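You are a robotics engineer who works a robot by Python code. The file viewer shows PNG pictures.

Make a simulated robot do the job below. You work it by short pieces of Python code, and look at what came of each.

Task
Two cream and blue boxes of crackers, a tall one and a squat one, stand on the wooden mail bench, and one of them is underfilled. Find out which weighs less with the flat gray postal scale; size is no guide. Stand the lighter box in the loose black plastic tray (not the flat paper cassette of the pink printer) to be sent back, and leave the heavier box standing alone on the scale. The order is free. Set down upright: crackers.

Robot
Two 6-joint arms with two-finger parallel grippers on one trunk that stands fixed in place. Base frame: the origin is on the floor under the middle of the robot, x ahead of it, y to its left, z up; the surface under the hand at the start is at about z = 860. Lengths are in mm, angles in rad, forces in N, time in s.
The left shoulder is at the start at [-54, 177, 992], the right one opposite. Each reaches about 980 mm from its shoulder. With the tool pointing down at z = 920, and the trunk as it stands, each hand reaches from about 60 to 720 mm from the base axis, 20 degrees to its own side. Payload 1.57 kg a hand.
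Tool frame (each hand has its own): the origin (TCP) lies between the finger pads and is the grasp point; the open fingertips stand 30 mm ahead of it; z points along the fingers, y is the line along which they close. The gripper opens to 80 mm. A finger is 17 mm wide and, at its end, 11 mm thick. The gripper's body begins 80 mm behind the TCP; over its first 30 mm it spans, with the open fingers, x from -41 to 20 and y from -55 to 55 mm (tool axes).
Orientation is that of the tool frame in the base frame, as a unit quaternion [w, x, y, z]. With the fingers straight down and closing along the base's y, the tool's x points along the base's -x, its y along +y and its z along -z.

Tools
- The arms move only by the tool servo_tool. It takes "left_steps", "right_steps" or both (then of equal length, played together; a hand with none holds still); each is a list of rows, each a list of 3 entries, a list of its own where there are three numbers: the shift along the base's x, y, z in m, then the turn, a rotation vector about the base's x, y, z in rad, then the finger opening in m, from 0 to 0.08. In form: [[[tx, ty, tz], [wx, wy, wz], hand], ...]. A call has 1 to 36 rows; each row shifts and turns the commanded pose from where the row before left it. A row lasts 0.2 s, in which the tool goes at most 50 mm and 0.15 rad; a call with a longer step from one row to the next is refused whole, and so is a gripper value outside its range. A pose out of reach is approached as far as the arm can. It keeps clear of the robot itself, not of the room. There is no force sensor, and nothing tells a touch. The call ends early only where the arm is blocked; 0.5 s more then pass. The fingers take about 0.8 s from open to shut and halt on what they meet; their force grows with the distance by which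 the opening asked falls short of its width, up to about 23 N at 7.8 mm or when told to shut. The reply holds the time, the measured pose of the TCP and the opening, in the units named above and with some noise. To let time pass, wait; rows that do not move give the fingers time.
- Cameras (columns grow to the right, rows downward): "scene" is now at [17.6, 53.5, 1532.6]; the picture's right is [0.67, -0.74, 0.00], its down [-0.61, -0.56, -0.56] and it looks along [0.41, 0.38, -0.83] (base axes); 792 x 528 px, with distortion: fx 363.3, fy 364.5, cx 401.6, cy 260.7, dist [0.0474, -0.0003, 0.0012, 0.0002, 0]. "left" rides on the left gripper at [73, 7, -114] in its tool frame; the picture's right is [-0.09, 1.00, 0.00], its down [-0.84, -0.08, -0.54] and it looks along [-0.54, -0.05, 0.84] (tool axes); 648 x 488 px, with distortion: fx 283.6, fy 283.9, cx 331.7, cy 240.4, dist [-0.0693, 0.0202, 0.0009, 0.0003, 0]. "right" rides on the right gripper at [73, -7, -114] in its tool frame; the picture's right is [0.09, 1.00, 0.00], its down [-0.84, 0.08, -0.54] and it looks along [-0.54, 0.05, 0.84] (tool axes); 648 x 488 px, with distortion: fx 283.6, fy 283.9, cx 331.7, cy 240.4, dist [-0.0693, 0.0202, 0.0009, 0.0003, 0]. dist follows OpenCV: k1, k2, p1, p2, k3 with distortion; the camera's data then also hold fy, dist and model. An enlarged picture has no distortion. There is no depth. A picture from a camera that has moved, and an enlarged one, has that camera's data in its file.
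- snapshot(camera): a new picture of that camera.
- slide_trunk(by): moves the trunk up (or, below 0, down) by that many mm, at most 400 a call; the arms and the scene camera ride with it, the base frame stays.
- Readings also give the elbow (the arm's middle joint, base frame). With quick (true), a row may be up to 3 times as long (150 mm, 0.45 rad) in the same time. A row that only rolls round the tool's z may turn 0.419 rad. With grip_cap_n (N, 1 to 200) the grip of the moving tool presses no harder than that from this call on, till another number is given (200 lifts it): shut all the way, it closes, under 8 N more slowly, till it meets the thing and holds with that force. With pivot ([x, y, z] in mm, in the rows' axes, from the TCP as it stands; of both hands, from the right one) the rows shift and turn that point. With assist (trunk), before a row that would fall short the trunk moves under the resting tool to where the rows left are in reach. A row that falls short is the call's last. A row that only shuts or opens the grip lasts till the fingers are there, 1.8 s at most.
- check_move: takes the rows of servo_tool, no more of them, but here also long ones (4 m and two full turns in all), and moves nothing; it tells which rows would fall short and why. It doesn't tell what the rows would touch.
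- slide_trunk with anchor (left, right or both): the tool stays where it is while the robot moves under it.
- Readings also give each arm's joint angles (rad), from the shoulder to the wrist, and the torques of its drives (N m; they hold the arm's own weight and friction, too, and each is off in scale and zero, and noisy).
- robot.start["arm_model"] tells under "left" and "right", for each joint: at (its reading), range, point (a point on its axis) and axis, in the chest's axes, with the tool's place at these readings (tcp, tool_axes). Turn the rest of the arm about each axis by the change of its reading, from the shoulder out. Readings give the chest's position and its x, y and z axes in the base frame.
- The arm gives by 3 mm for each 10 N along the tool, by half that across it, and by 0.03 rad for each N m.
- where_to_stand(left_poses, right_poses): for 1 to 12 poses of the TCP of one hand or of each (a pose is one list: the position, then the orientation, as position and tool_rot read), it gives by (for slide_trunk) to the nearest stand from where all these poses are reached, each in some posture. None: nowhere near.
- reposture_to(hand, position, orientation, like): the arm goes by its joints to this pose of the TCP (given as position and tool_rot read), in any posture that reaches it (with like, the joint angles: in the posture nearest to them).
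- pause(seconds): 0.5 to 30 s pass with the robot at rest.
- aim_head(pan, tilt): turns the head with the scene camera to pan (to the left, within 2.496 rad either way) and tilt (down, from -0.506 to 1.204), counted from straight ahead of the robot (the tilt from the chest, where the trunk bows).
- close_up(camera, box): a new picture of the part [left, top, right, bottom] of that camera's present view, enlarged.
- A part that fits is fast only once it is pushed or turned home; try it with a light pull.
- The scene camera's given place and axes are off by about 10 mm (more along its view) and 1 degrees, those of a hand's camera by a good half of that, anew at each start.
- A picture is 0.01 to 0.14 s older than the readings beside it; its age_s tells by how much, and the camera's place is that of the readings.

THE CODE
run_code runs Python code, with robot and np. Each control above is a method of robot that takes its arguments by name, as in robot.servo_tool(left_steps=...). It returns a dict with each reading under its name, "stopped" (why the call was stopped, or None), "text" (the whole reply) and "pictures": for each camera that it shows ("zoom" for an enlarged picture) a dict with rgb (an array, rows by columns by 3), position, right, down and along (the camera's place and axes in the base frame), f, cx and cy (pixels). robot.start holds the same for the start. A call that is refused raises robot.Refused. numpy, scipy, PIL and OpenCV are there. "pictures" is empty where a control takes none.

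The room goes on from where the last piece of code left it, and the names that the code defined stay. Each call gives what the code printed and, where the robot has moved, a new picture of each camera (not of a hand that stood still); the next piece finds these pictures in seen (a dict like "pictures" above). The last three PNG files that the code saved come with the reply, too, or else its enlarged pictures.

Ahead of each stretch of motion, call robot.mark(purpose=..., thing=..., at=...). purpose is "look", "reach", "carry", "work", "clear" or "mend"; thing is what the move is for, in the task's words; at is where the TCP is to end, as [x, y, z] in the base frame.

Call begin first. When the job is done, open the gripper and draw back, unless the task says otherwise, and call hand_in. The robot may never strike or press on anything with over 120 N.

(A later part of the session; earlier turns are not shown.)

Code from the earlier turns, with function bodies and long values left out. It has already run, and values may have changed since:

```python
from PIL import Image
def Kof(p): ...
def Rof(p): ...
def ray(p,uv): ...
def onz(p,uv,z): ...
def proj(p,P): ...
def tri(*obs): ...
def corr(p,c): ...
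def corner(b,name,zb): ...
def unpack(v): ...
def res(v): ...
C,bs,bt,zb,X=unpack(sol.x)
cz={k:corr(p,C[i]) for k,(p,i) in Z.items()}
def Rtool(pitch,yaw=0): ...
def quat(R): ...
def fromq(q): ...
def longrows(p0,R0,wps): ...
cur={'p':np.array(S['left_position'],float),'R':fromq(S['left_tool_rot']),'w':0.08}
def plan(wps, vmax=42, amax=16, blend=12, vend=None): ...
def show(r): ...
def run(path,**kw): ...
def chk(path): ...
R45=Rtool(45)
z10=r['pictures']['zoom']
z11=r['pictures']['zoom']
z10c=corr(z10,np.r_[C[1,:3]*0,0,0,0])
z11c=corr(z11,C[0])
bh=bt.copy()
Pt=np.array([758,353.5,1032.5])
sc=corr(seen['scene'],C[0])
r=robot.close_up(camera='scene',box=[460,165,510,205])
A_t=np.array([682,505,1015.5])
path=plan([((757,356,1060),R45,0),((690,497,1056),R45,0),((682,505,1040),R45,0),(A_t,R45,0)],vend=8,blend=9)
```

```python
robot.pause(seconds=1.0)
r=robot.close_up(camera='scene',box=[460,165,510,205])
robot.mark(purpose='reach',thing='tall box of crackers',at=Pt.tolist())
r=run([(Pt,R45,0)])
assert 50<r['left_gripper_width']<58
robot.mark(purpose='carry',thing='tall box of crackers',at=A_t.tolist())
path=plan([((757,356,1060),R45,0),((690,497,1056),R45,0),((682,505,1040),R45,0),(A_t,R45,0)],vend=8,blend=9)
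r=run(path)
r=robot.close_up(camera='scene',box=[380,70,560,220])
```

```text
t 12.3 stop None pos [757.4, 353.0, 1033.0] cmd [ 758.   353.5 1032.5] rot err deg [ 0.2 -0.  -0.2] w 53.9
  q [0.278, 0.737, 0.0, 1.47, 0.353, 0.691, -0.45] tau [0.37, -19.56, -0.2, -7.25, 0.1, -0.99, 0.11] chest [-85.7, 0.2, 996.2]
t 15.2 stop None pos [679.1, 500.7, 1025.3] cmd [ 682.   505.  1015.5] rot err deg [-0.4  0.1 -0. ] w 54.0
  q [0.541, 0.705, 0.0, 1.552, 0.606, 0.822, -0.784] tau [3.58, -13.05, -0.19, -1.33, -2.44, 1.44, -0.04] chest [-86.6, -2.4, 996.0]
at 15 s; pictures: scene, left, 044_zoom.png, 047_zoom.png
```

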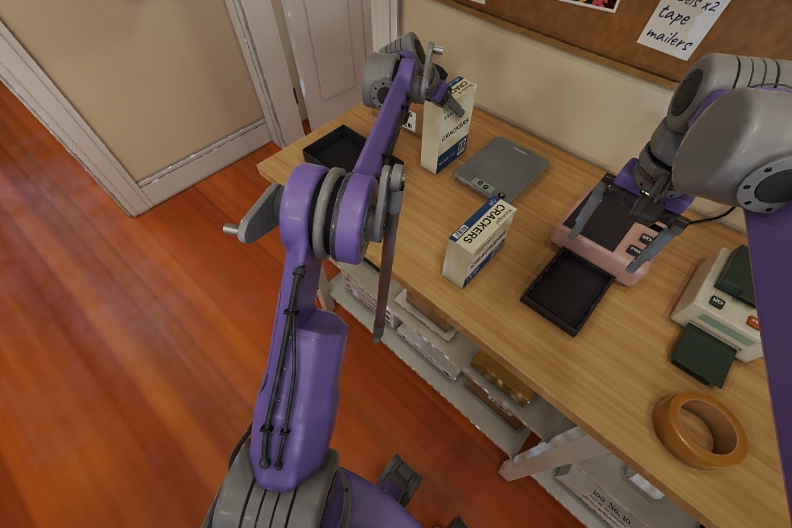

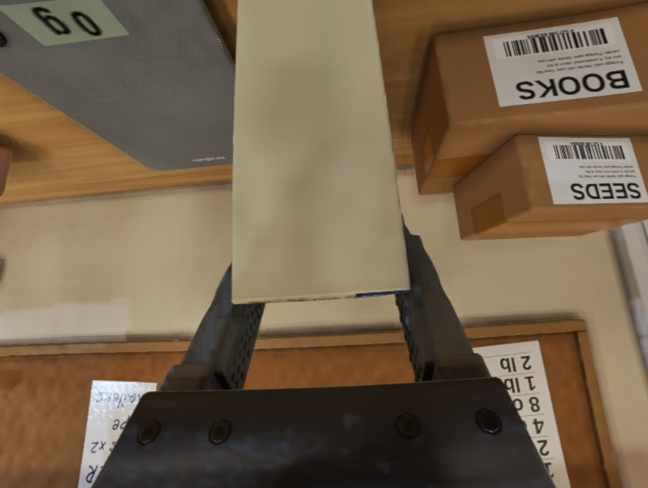

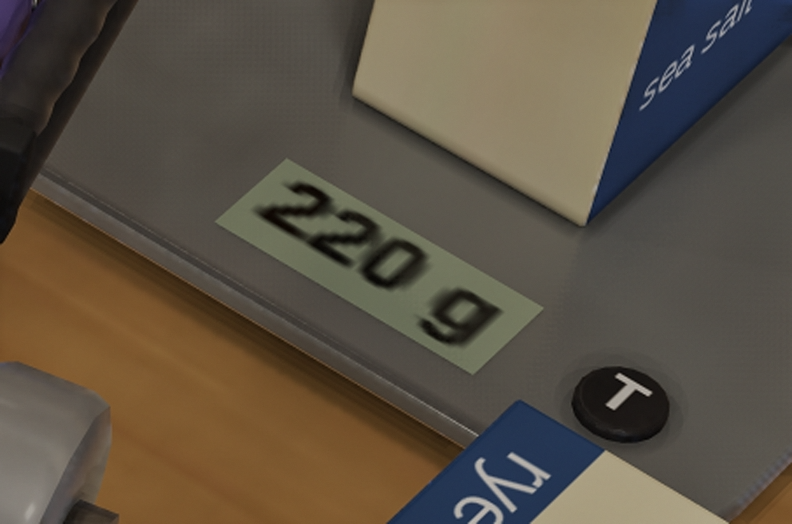

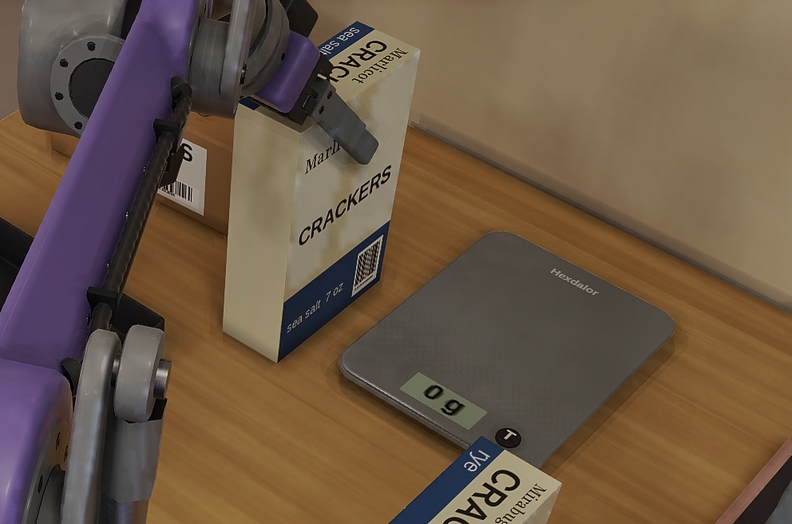

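```python
z12=r['pictures']['zoom']; L2=seen['left']
def edge(p,a,b,W=54.4):
    # two ends of a level edge along y
    o,va=ray(p,a);_,vb=ray(p,b)
    f=lambda d:np.linalg.norm(va*d/va[0]-vb*d/vb[0])-W
    from scipy.optimize import brentq
    d=brentq(f,10,600); return o+va*d/va[0],o+vb*d/vb[0]
print(L2['position'],edge(L2,(232,304),(409,290)))
z12c=corr(z12,C[0])
print('scale T',onz(z12c,(508,438),880),'before',onz(cz['z6'],(418,220),880))
for uv in [(223,331),(277,362),(380,279)]: print('bottom',onz(z12c,uv,zb))
for uv in [(422,50),(357,21),(300,128),(238,100)]: print('top',onz(z12c,uv,zb+188.8))
r=robot.close_up(camera='scene',box=[400,70,500,185]); z13=r['pictures']['zoom']
```

```text
[ 546.2  509.3 1054.5] (array([ 633.2,  472.5, 1053.3]), array([ 633.2,  526.9, 1052.2]))
scale T [663.8 296.7 880. ] before [664.6 296.2 880. ]
bottom [630.2 527.3 861.5]
bottom [631.4 475.3 861.5]
bottom [760.6 475.  861.5]
top [ 760.4  475.4 1050.3]
top [ 759.6  529.1 1050.3]
top [ 635.   480.2 1050.3]
top [ 632.   528.7 1050.3]
at 15 s; pictures: 049_zoom.png
```

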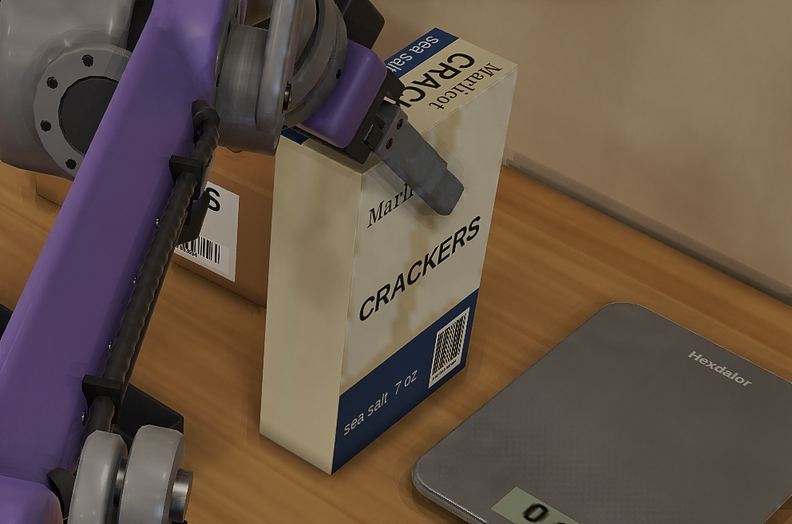

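```python
robot.mark(purpose='clear',thing='tall box of crackers',at=[615,501,1091])
Pa=np.array([679.5,501,1025.5])
r=run([(Pa,R45,0),(Pa,R45,.08)])
L3=robot.snapshot(camera='left')['pictures']['left']
G_s=np.array([461,241.7,955.5])
robot.mark(purpose='reach',thing='squat box of crackers',at=G_s.tolist())
path=plan([((610,501,1095),R45,.08),((540,470,1095),R45,.08),((392,262,1050),R45,.08),((389,241.7,1027.5),R45,.08)],blend=12)
chk(path)
r=run(path)
Image.fromarray(L3['rgb']).save('after_open.png')
```

```text
t 16.1 stop None pos [681.9, 501.1, 1024.6] cmd [ 679.5  501.  1025.5] rot err deg [ 0.3 -0.  -0.1] w 79.7
  q [0.534, 0.689, 0.0, 1.56, 0.595, 0.81, -0.782] tau [0.36, -19.34, 0.05, -7.14, 0.19, -0.82, 0.08] chest [-81.9, -0.8, 996.1]
14 every row is in reach
t 19.4 stop None pos [388.4, 241.0, 1026.8] cmd [ 389.   241.7 1027.5] rot err deg [ 0.3 -0.  -0.1] w 79.7
  q [0.246, -0.422, 0.0, 1.841, 0.311, 0.682, -0.4] tau [-0.61, -3.45, -0.07, -7.08, 0.19, -0.82, 0.06] chest [-82.0, -1.0, 996.1]
at 19 s; pictures: scene, left, after_open.png
```

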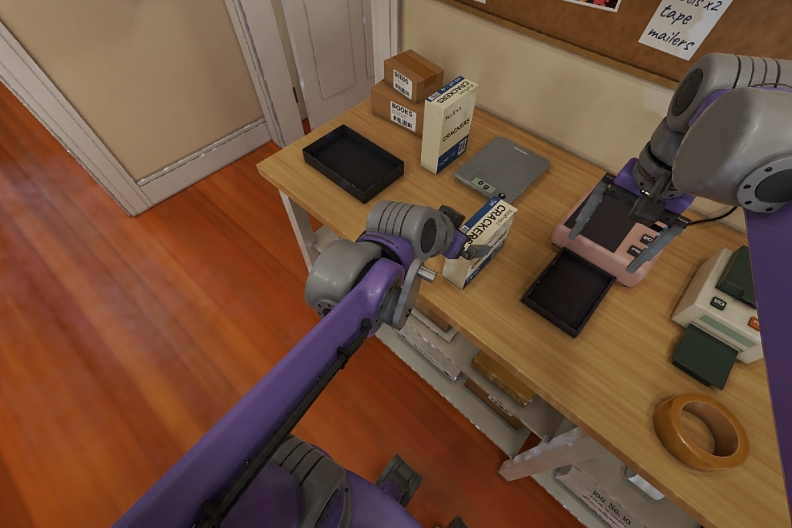

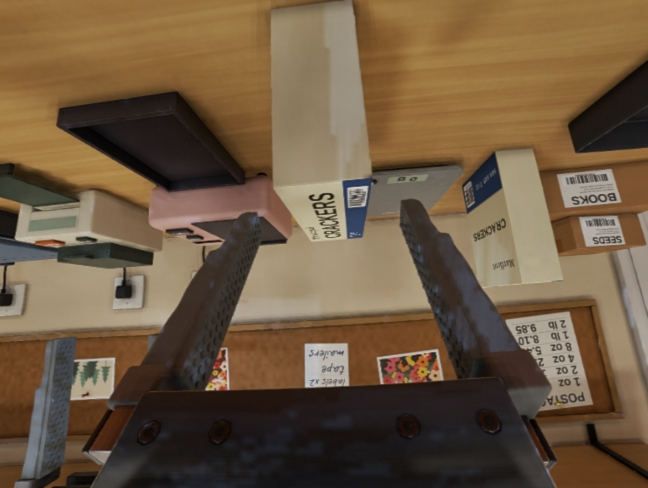

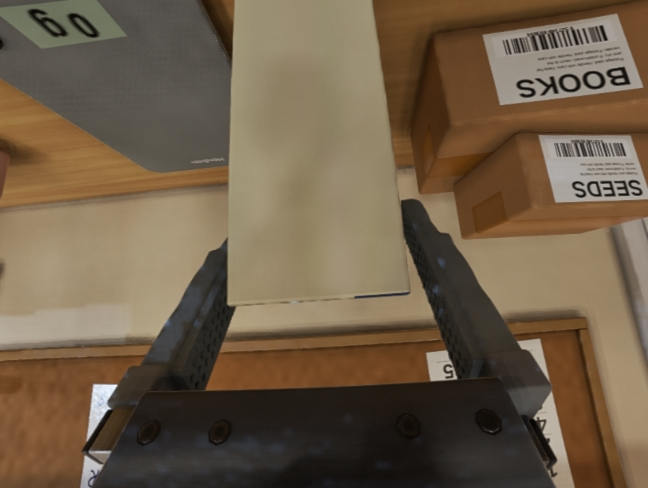

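```python
L4=seen['left']
for n in ['TNL','TNR','TFL','TFR','BNL','BNR']: print(n,corner(bs,n,zb),proj(L4,corner(bs,n,zb)))
e=edge(L4,(273,187),(372,177),54.5); print(e, edge(L4,(271,9),(351,-2),54.5))
print([onz(L4,uv,987.4) for uv in [(311,241),(362,237)]])
print('tall',edge(L3,(228,305),(410,293)))
yc=(e[0][1]+e[1][1])/2; assert abs(yc-241.7)<5
G_s=np.array([463,(yc+241.7)/2+.5,955.5])
path=plan([(G_s,R45,.08)],vmax=36,vend=11)
path+=[(G_s,R45,0.0),(G_s,R45,0.0),(G_s,R45,0.0)]
r=run(path)
```

```text
TNL [398.6 268.9 987.4] [[375.3 167.4]]
TNR [398.6 214.4 987.4] [[276.7 176.8]]
TFL [549.4 269.  987.4] [[363.5 232.6]]
TFR [549.4 214.5 987.4] [[312.6 236.8]]
BNL [398.6 268.9 861.5] [[354.2  -3.7]]
BNR [398.6 214.4 861.5] [[273.5   6.3]]
(array([399.1, 212.1, 993.1]), array([399.1, 266.6, 992.7])) (array([399.9, 212.3, 861.9]), array([399.9, 266.8, 861. ]))
[array([569.3, 210.1, 987.4]), array([570.5, 268.2, 987.4])]
tall (array([ 631.9,  470.2, 1052.4]), array([ 631.9,  524.6, 1052.7]))
t 22.1 stop None pos [463.8, 241.8, 952.4] cmd [463.  241.  955.5] rot err deg [ 0.1 -0.2 -0.1] w 53.8
  q [0.187, -0.042, 0.0, 2.162, 0.241, 0.667, -0.307] tau [-0.34, -7.74, -0.13, -6.06, -0.01, -0.68, 0.14] chest [-81.9, -1.0, 996.2]
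at 22 s; pictures: scene, left
```

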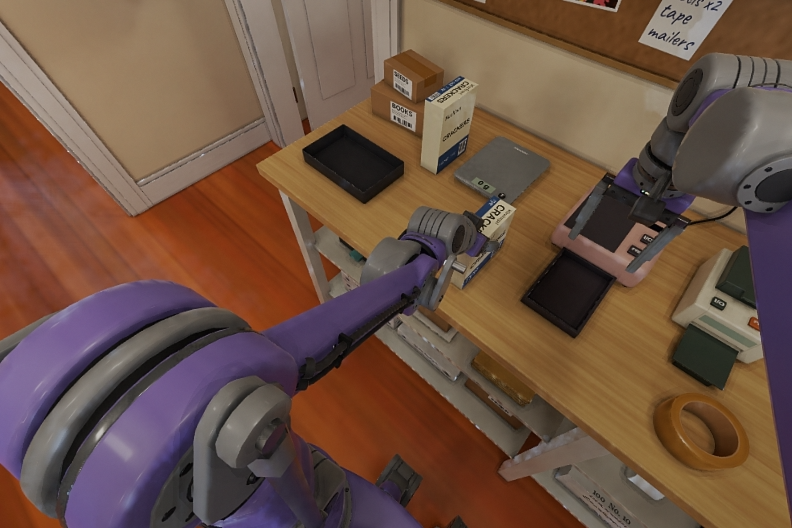

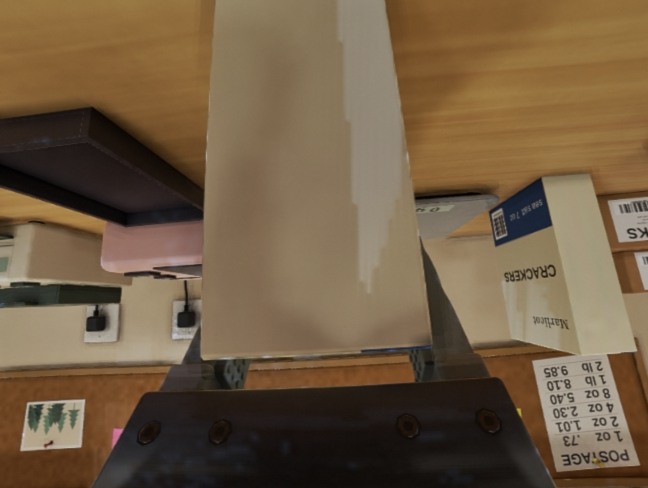

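```python
L5=seen['left']; e5=edge(L5,(201,360),(432,347),54.5); print(e5)
robot.mark(purpose='carry',thing='squat box of crackers',at=[759,353,971])
path=plan([((465,242,1003),R45,0),((740,348,1003),R45,0),((759,353,984),R45,0)],amax=12,vend=12)
chk(path)
r=run(path)
r=robot.close_up(camera='scene',box=[430,90,590,230]); z14=r['pictures']['zoom']
```

```text
(array([400.5, 212.6, 993.5]), array([400.5, 267.1, 993.6]))
13 every row is in reach
t 25.1 stop None pos [760.5, 351.7, 983.5] cmd [759. 353. 984.] rot err deg [ 0.1 -0.2 -0.2] w 53.8
  q [0.271, 0.763, 0.0, 1.599, 0.34, 0.689, -0.435] tau [0.22, -20.63, -0.15, -8.11, 0.19, -1.47, 0.11] chest [-81.6, -0.9, 996.2]
at 25 s; pictures: scene, left, 059_zoom.png
```

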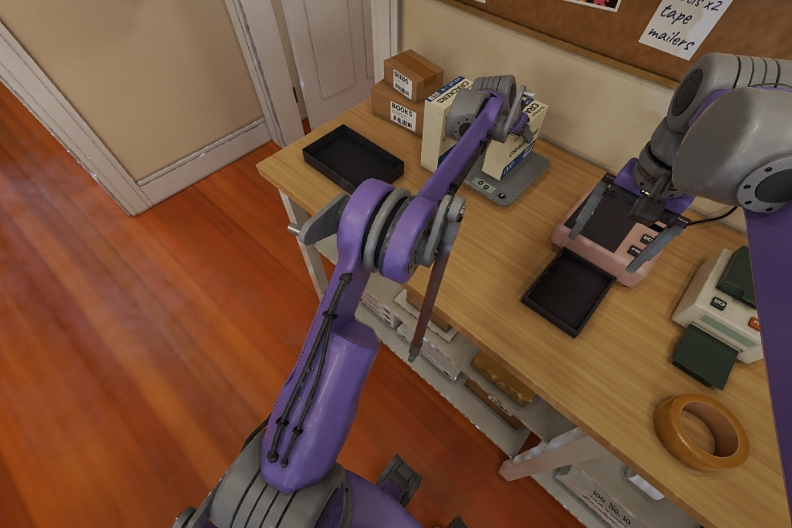

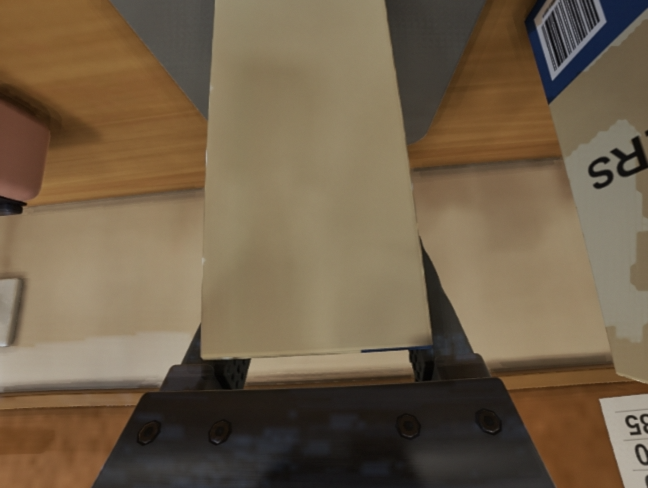

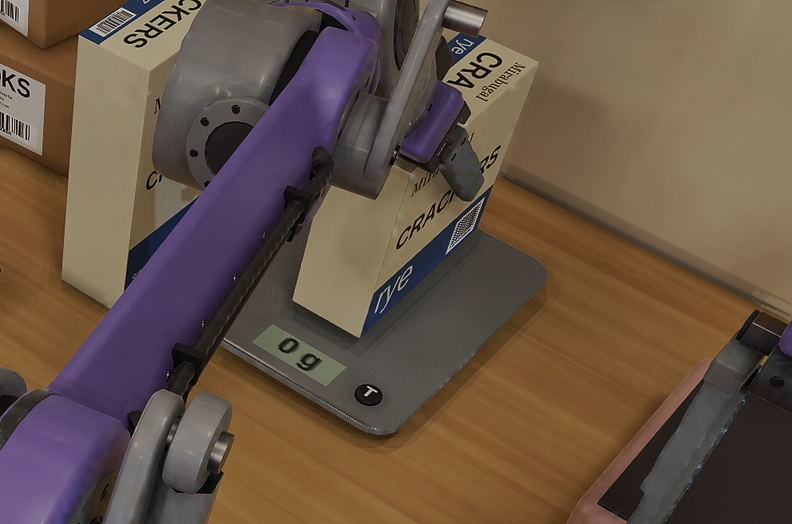

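```python
Ps=np.array([759,353,970.5])
r=run([(np.array([759,353,z]),R45,0) for z in (977,972.5,970.5)])
robot.mark(purpose='work',thing='squat box of crackers on the postal scale',at=Ps.tolist())
r=run([(Ps,R45,.08)])
r=robot.pause(seconds=1.2)
robot.close_up(camera='scene',box=[460,165,510,205])
r=robot.pause(seconds=1.0); show(r)
r=robot.close_up(camera='scene',box=[450,130,560,220])
```

```text
t 25.8 stop None pos [759.0, 352.7, 971.5] cmd [759.  353.  970.5] rot err deg [ 0.1 -0.2 -0.1] w 53.8
  q [0.272, 0.773, 0.0, 1.634, 0.342, 0.689, -0.438] tau [-0.05, -19.73, -0.1, -7.49, 0.16, -0.67, 0.11] chest [-81.8, -0.9, 996.2]
t 26.6 stop None pos [758.8, 353.9, 969.3] cmd [759.  353.  970.5] rot err deg [ 0.1 -0.2 -0.1] w 80.0
  q [0.271, 0.773, 0.0, 1.637, 0.342, 0.689, -0.438] tau [0.58, -20.05, 0.0, -7.44, 0.12, -1.03, 0.12] chest [-82.0, -1.0, 996.1]
t 28.8 stop None pos [758.8, 353.9, 969.3] cmd [759.  353.  970.5] rot err deg [ 0.1 -0.2 -0.1] w 80.0
  q [0.271, 0.773, 0.0, 1.637, 0.342, 0.689, -0.438] tau [0.57, -19.91, -0.24, -7.24, 0.08, -0.99, 0.07] chest [-81.9, -1.0, 996.2]
at 29 s; pictures: scene, left, 064_zoom.png, 066_zoom.png
```

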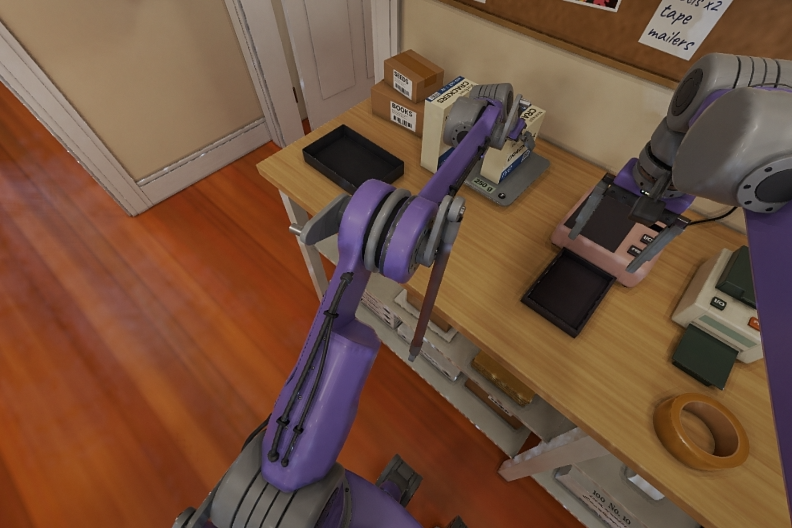

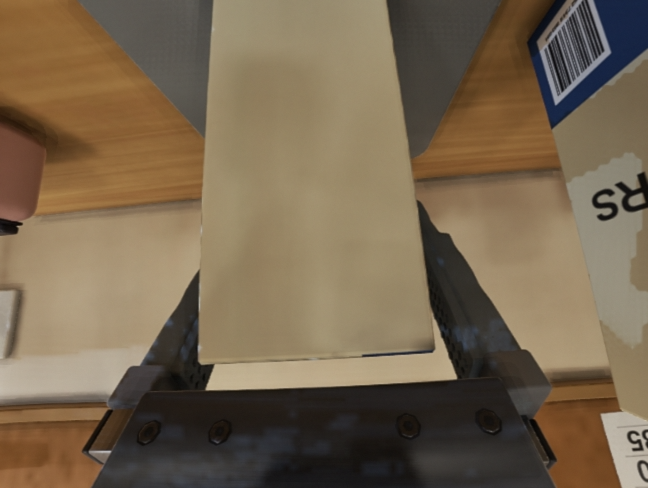

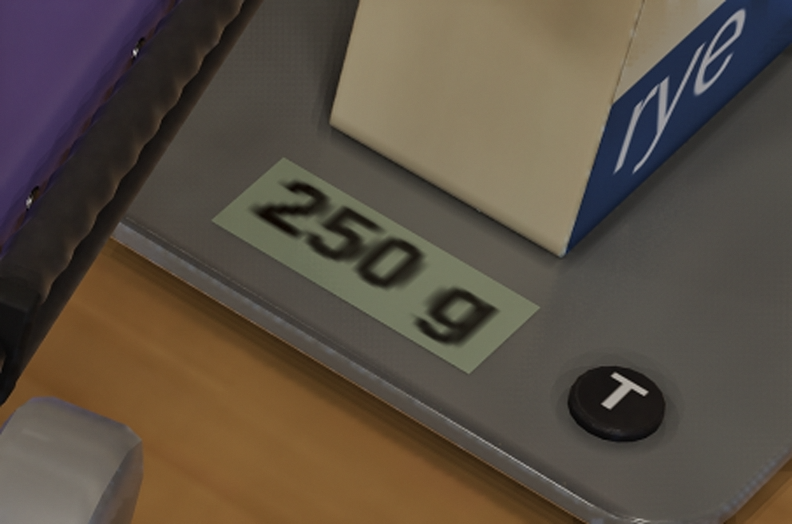

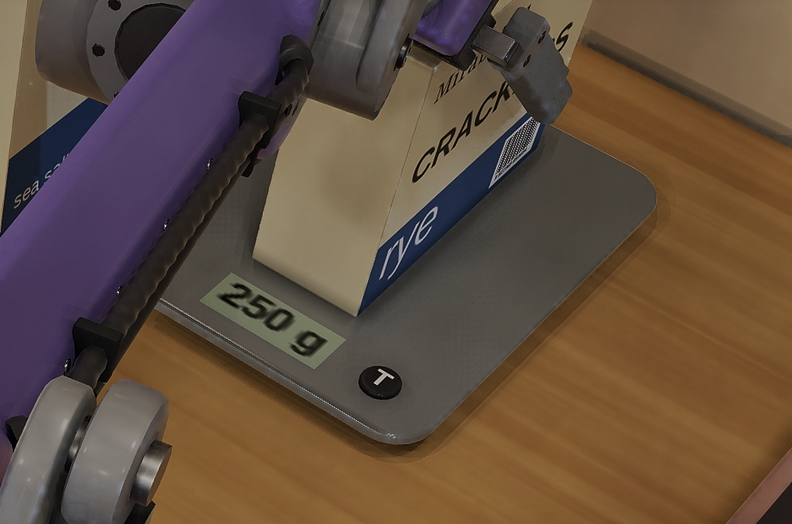

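```python
robot.mark(purpose='clear',thing='squat box of crackers',at=[607,499.5,1096])
path=plan([((685,353,1045),R45,.08),((620,378,1102),R45,.08),((607,499.5,1096),R45,.08)],blend=12)
chk(path)
r=run(path)
r=robot.close_up(camera='scene',box=[410,80,570,220]); z15=r['pictures']['zoom']
```

```text
10 every row is in reach
t 31.3 stop None pos [606.5, 500.2, 1093.9] cmd [ 607.   499.5 1096. ] rot err deg [ 0.1 -0.2 -0.2] w 80.0
  q [0.609, 0.449, 0.0, 1.52, 0.653, 0.855, -0.866] tau [1.0, -15.96, -0.13, -7.44, 0.25, -0.81, 0.12] chest [-82.0, -1.0, 996.1]
at 31 s; pictures: scene, left, 070_zoom.png
```

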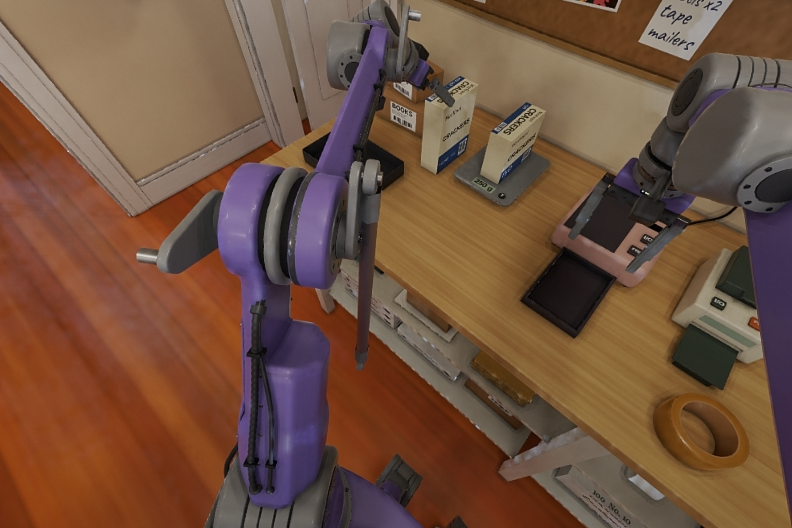

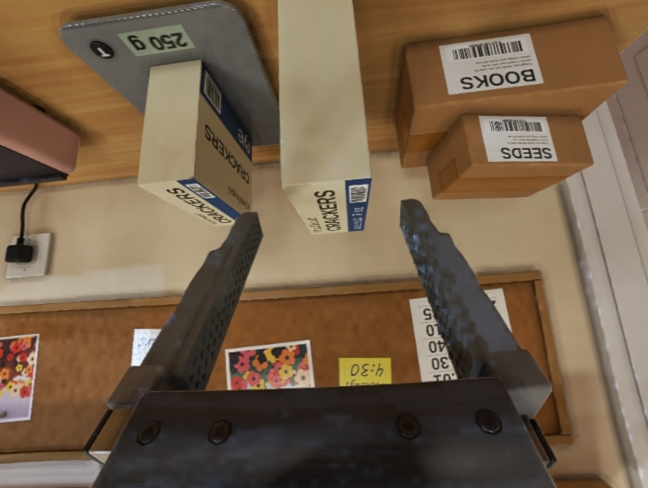

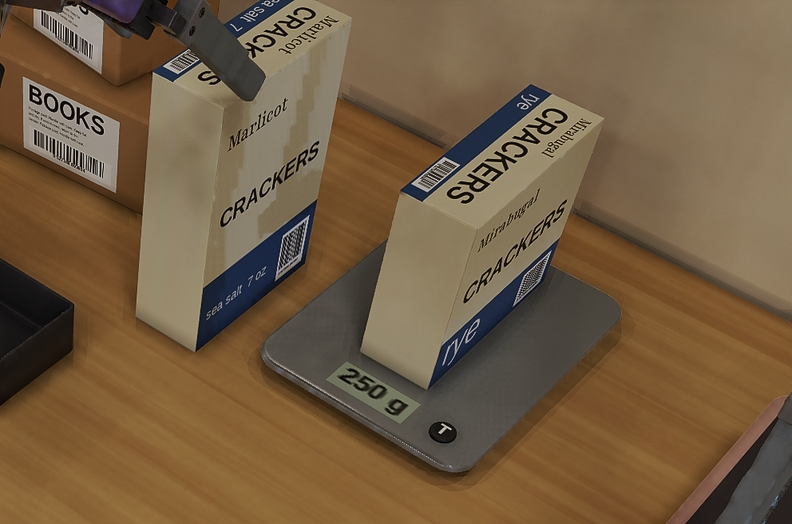

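```python
L6=seen['left']; e=edge(L6,(282,186),(371,177)); print(e)
G2=np.array([689,500,1016.])
robot.mark(purpose='reach',thing='tall box of crackers',at=G2.tolist())
path=plan([(G2,R45,.08)],vmax=36,vend=11)
path+=[(G2,R45,0.0)]*3
r=run(path); g2=np.array(r['left_position'])
assert 50<r['left_gripper_width']<58
L7=robot.snapshot(camera='left')['pictures']['left']; Image.fromarray(L7['rgb']).save('grip2.png')
R9=Rtool(45,90)
path=plan([((684,500,1082),R45,0),((595,535,1086),Rtool(45,28),0),((505,638,1084),Rtool(45,85),0),((501,645,1072),R9,0)],amax=12,vend=12,vmax=40)
chk(path)
```

```text
(array([ 634.3,  470.8, 1050.8]), array([ 634.3,  525.2, 1050.3]))
t 33.9 stop None pos [689.0, 499.0, 1015.2] cmd [ 689.  500. 1016.] rot err deg [ 0.2 -0.  -0.2] w 53.7
  q [0.525, 0.717, 0.0, 1.567, 0.59, 0.805, -0.773] tau [0.62, -19.34, 0.05, -7.52, 0.28, -0.69, 0.09] chest [-81.9, -1.0, 996.2]
18 every row is in reach
at 34 s; pictures: scene, left, grip2.png
```

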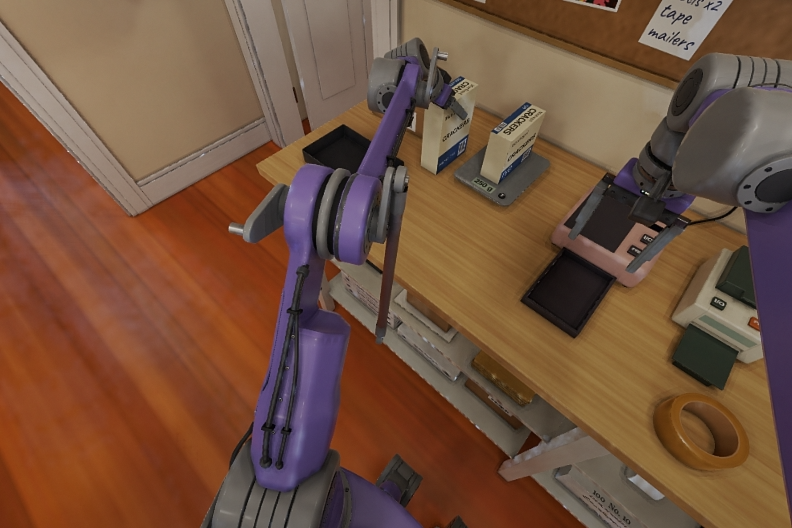

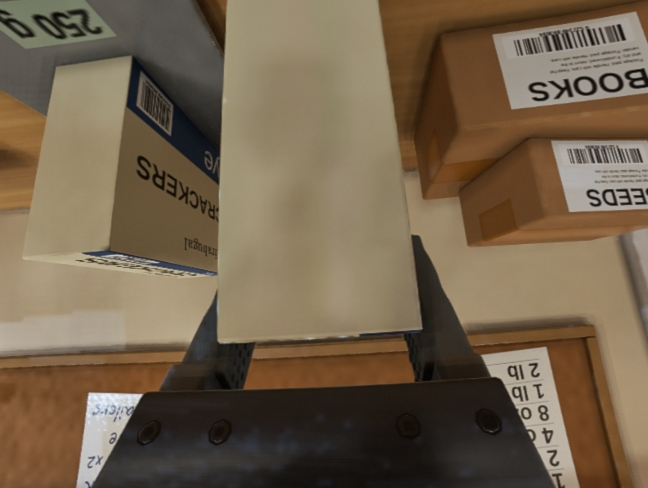

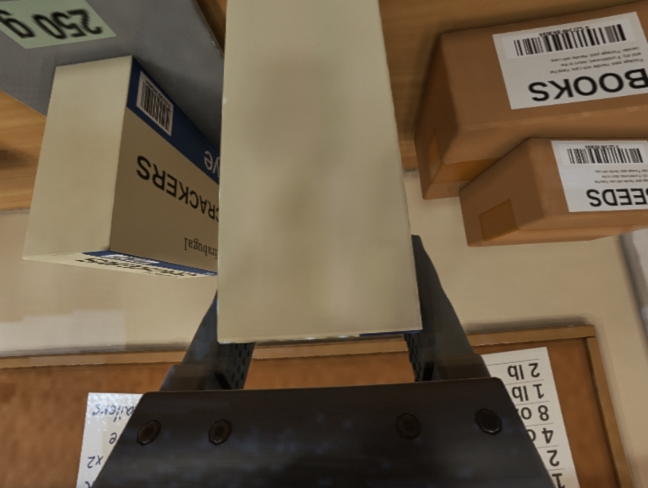

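```python
robot.mark(purpose='carry',thing='lighter (tall) box of crackers into the black tray',at=[501,645,1019])
path=plan([((684,500,1084),R45,0),((595,535,1088),Rtool(45,28),0),((503,642,1086),Rtool(45,88),0),((501,645,1038),R9,0)],amax=12,vend=12,vmax=40)
chk(path)
r=run(path)
r=robot.close_up(camera='scene',box=[270,60,450,220]); z16=r['pictures']['zoom']
```

```text
19 every row is in reach
t 38.2 stop None pos [500.2, 643.1, 1036.0] cmd [ 501.  645. 1038.] rot err deg [ 0.1 -0.1 -0.3] w 53.7
  q [0.539, 0.583, 0.0, 1.606, -0.67, 1.101, 1.251] tau [0.49, -18.23, 0.1, -7.35, -0.82, -0.6, 0.08] chest [-81.8, -0.8, 996.2]
at 38 s; pictures: scene, left, 078_zoom.png
```

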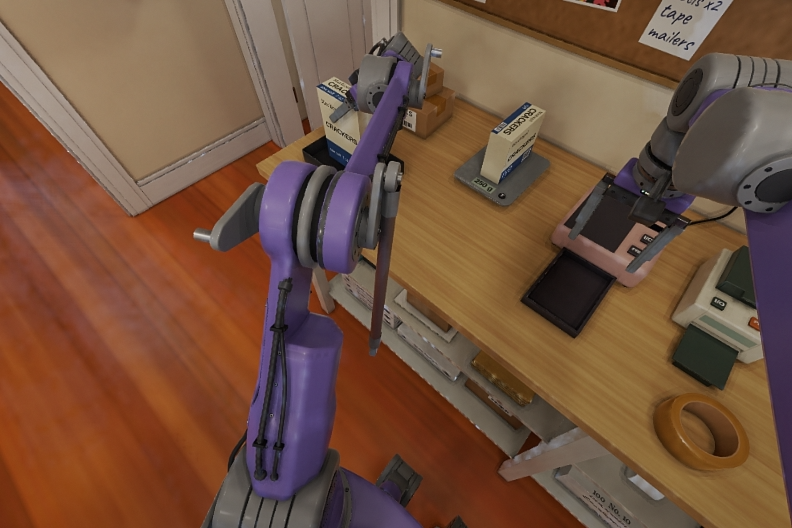

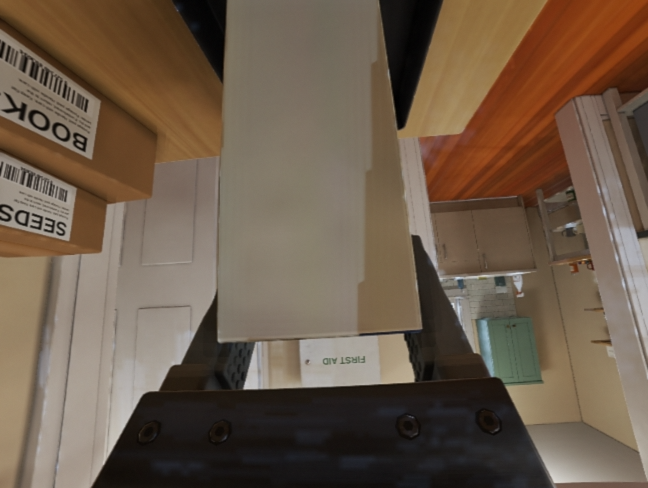

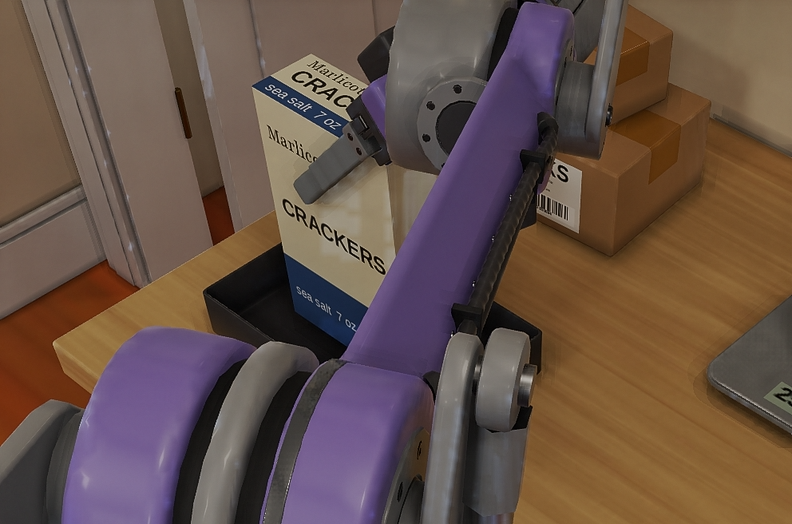

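```python
r=run([(np.array([501,645,z]),R9,0) for z in (1030,1024,1020.5,1018.5)])
```

```text
t 39.2 stop None pos [500.0, 644.1, 1019.6] cmd [ 501.   645.  1018.5] rot err deg [ 0.1 -0.2 -0.2] w 53.7
  q [0.538, 0.595, 0.0, 1.651, -0.672, 1.101, 1.255] tau [0.78, -17.63, -0.24, -6.19, -0.25, 0.14, 0.1] chest [-82.0, -1.3, 996.2]
at 39 s; pictures: scene, left
```

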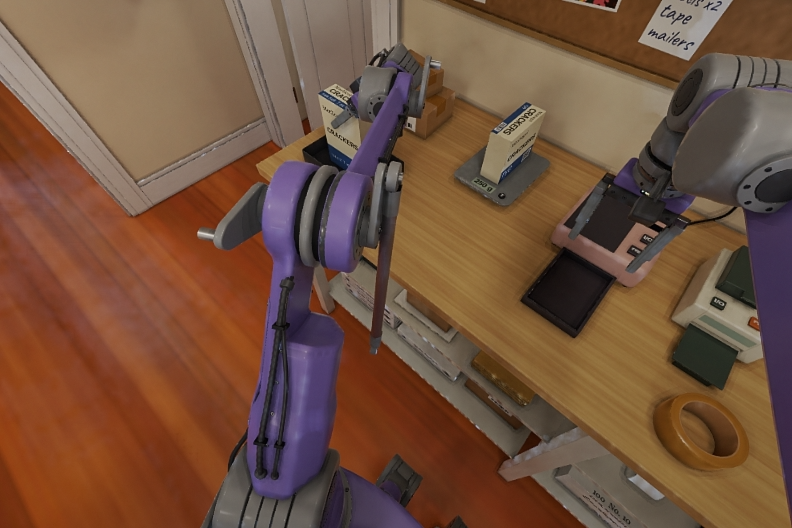

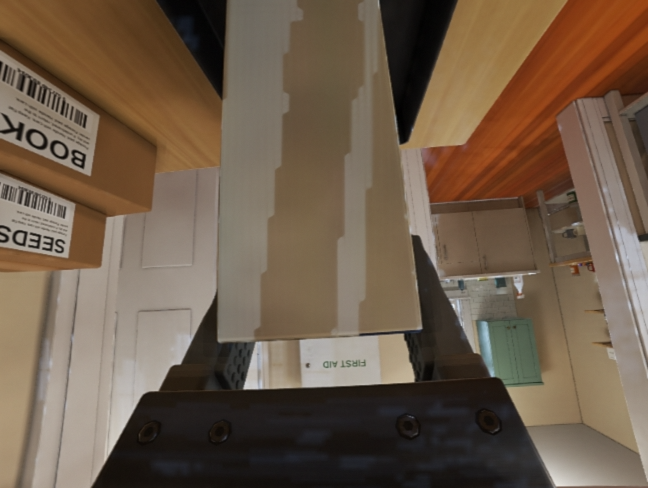

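```python
robot.mark(purpose='clear',thing='lighter (tall) box of crackers',at=[490,490,1135])
r=run([(np.array([500.5,644.5,1019]),R9,.08)]) if False else run([(cur['p'],R9,.08)])
path=plan([((501,555,1109),R9,.08),((490,490,1135),R9,.08)],blend=12)
chk(path)
r=run(path)
robot.close_up(camera='scene',box=[280,60,580,230])
robot.close_up(camera='left',box=[170,0,500,250])
```

```text
t 39.9 stop None pos [500.2, 643.5, 1018.0] cmd [ 501.   645.  1018.5] rot err deg [ 0.1 -0.2 -0.2] w 79.5
  q [0.538, 0.595, 0.0, 1.656, -0.672, 1.101, 1.257] tau [0.65, -18.09, -0.23, -7.24, -0.56, -0.42, 0.05] chest [-82.0, -1.1, 996.1]
8 every row is in reach
t 41.9 stop None pos [492.6, 487.1, 1133.8] cmd [ 490.  490. 1135.] rot err deg [ 0.1 -0.2 -0.2] w 79.5
  q [0.302, 0.316, 0.0, 1.429, -0.747, 1.253, 1.45] tau [-0.13, -14.66, -0.07, -6.99, -0.56, -0.12, 0.11] chest [-81.9, -1.1, 996.2]
at 42 s; pictures: scene, left, 085_zoom.png, 086_zoom.png
```

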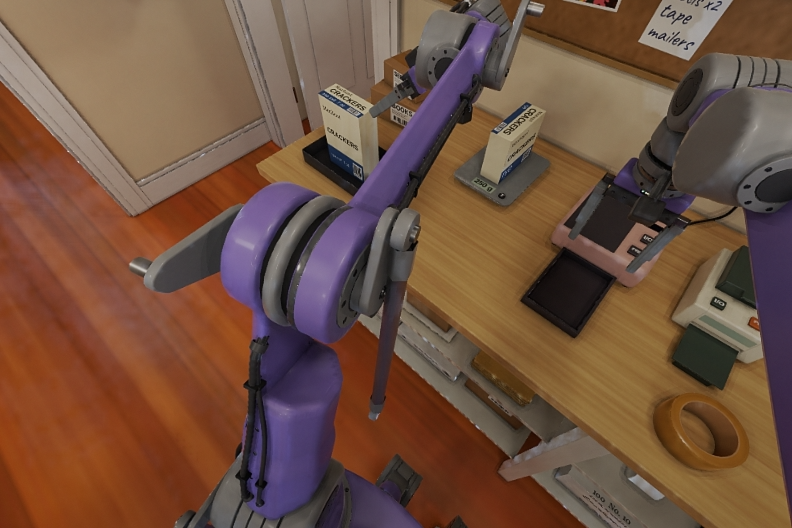

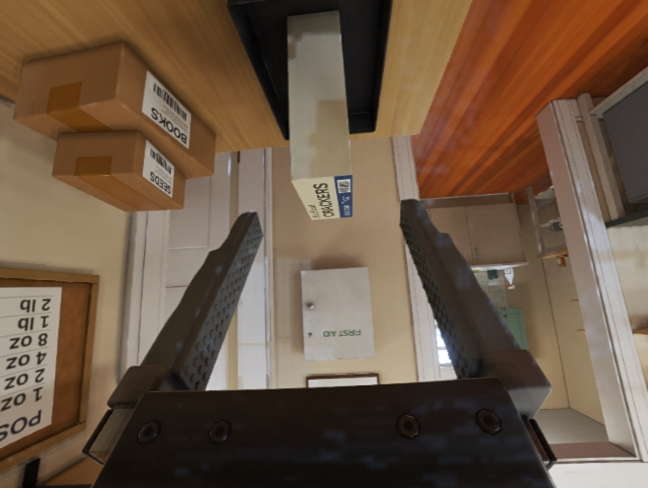

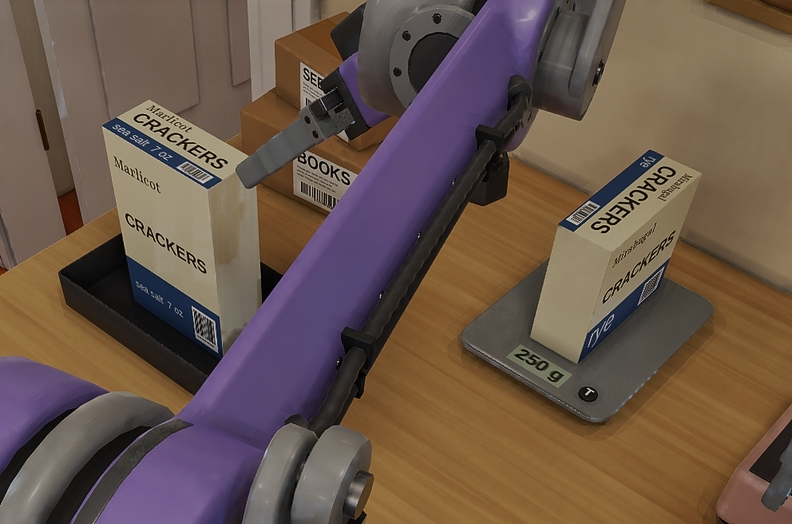

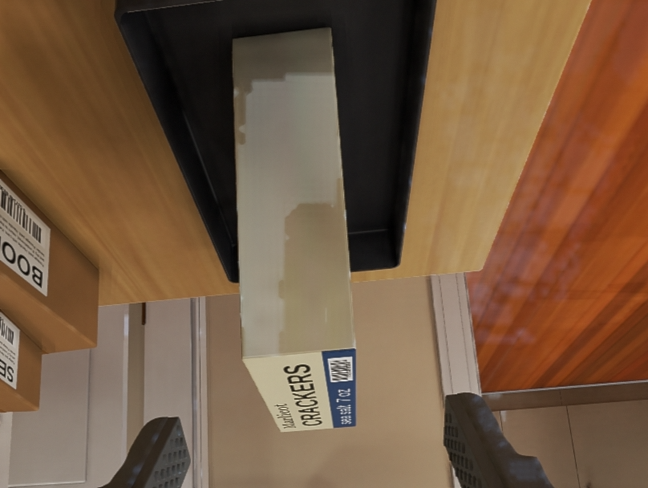

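Request:
hand_in()

```text
Handed in.
```

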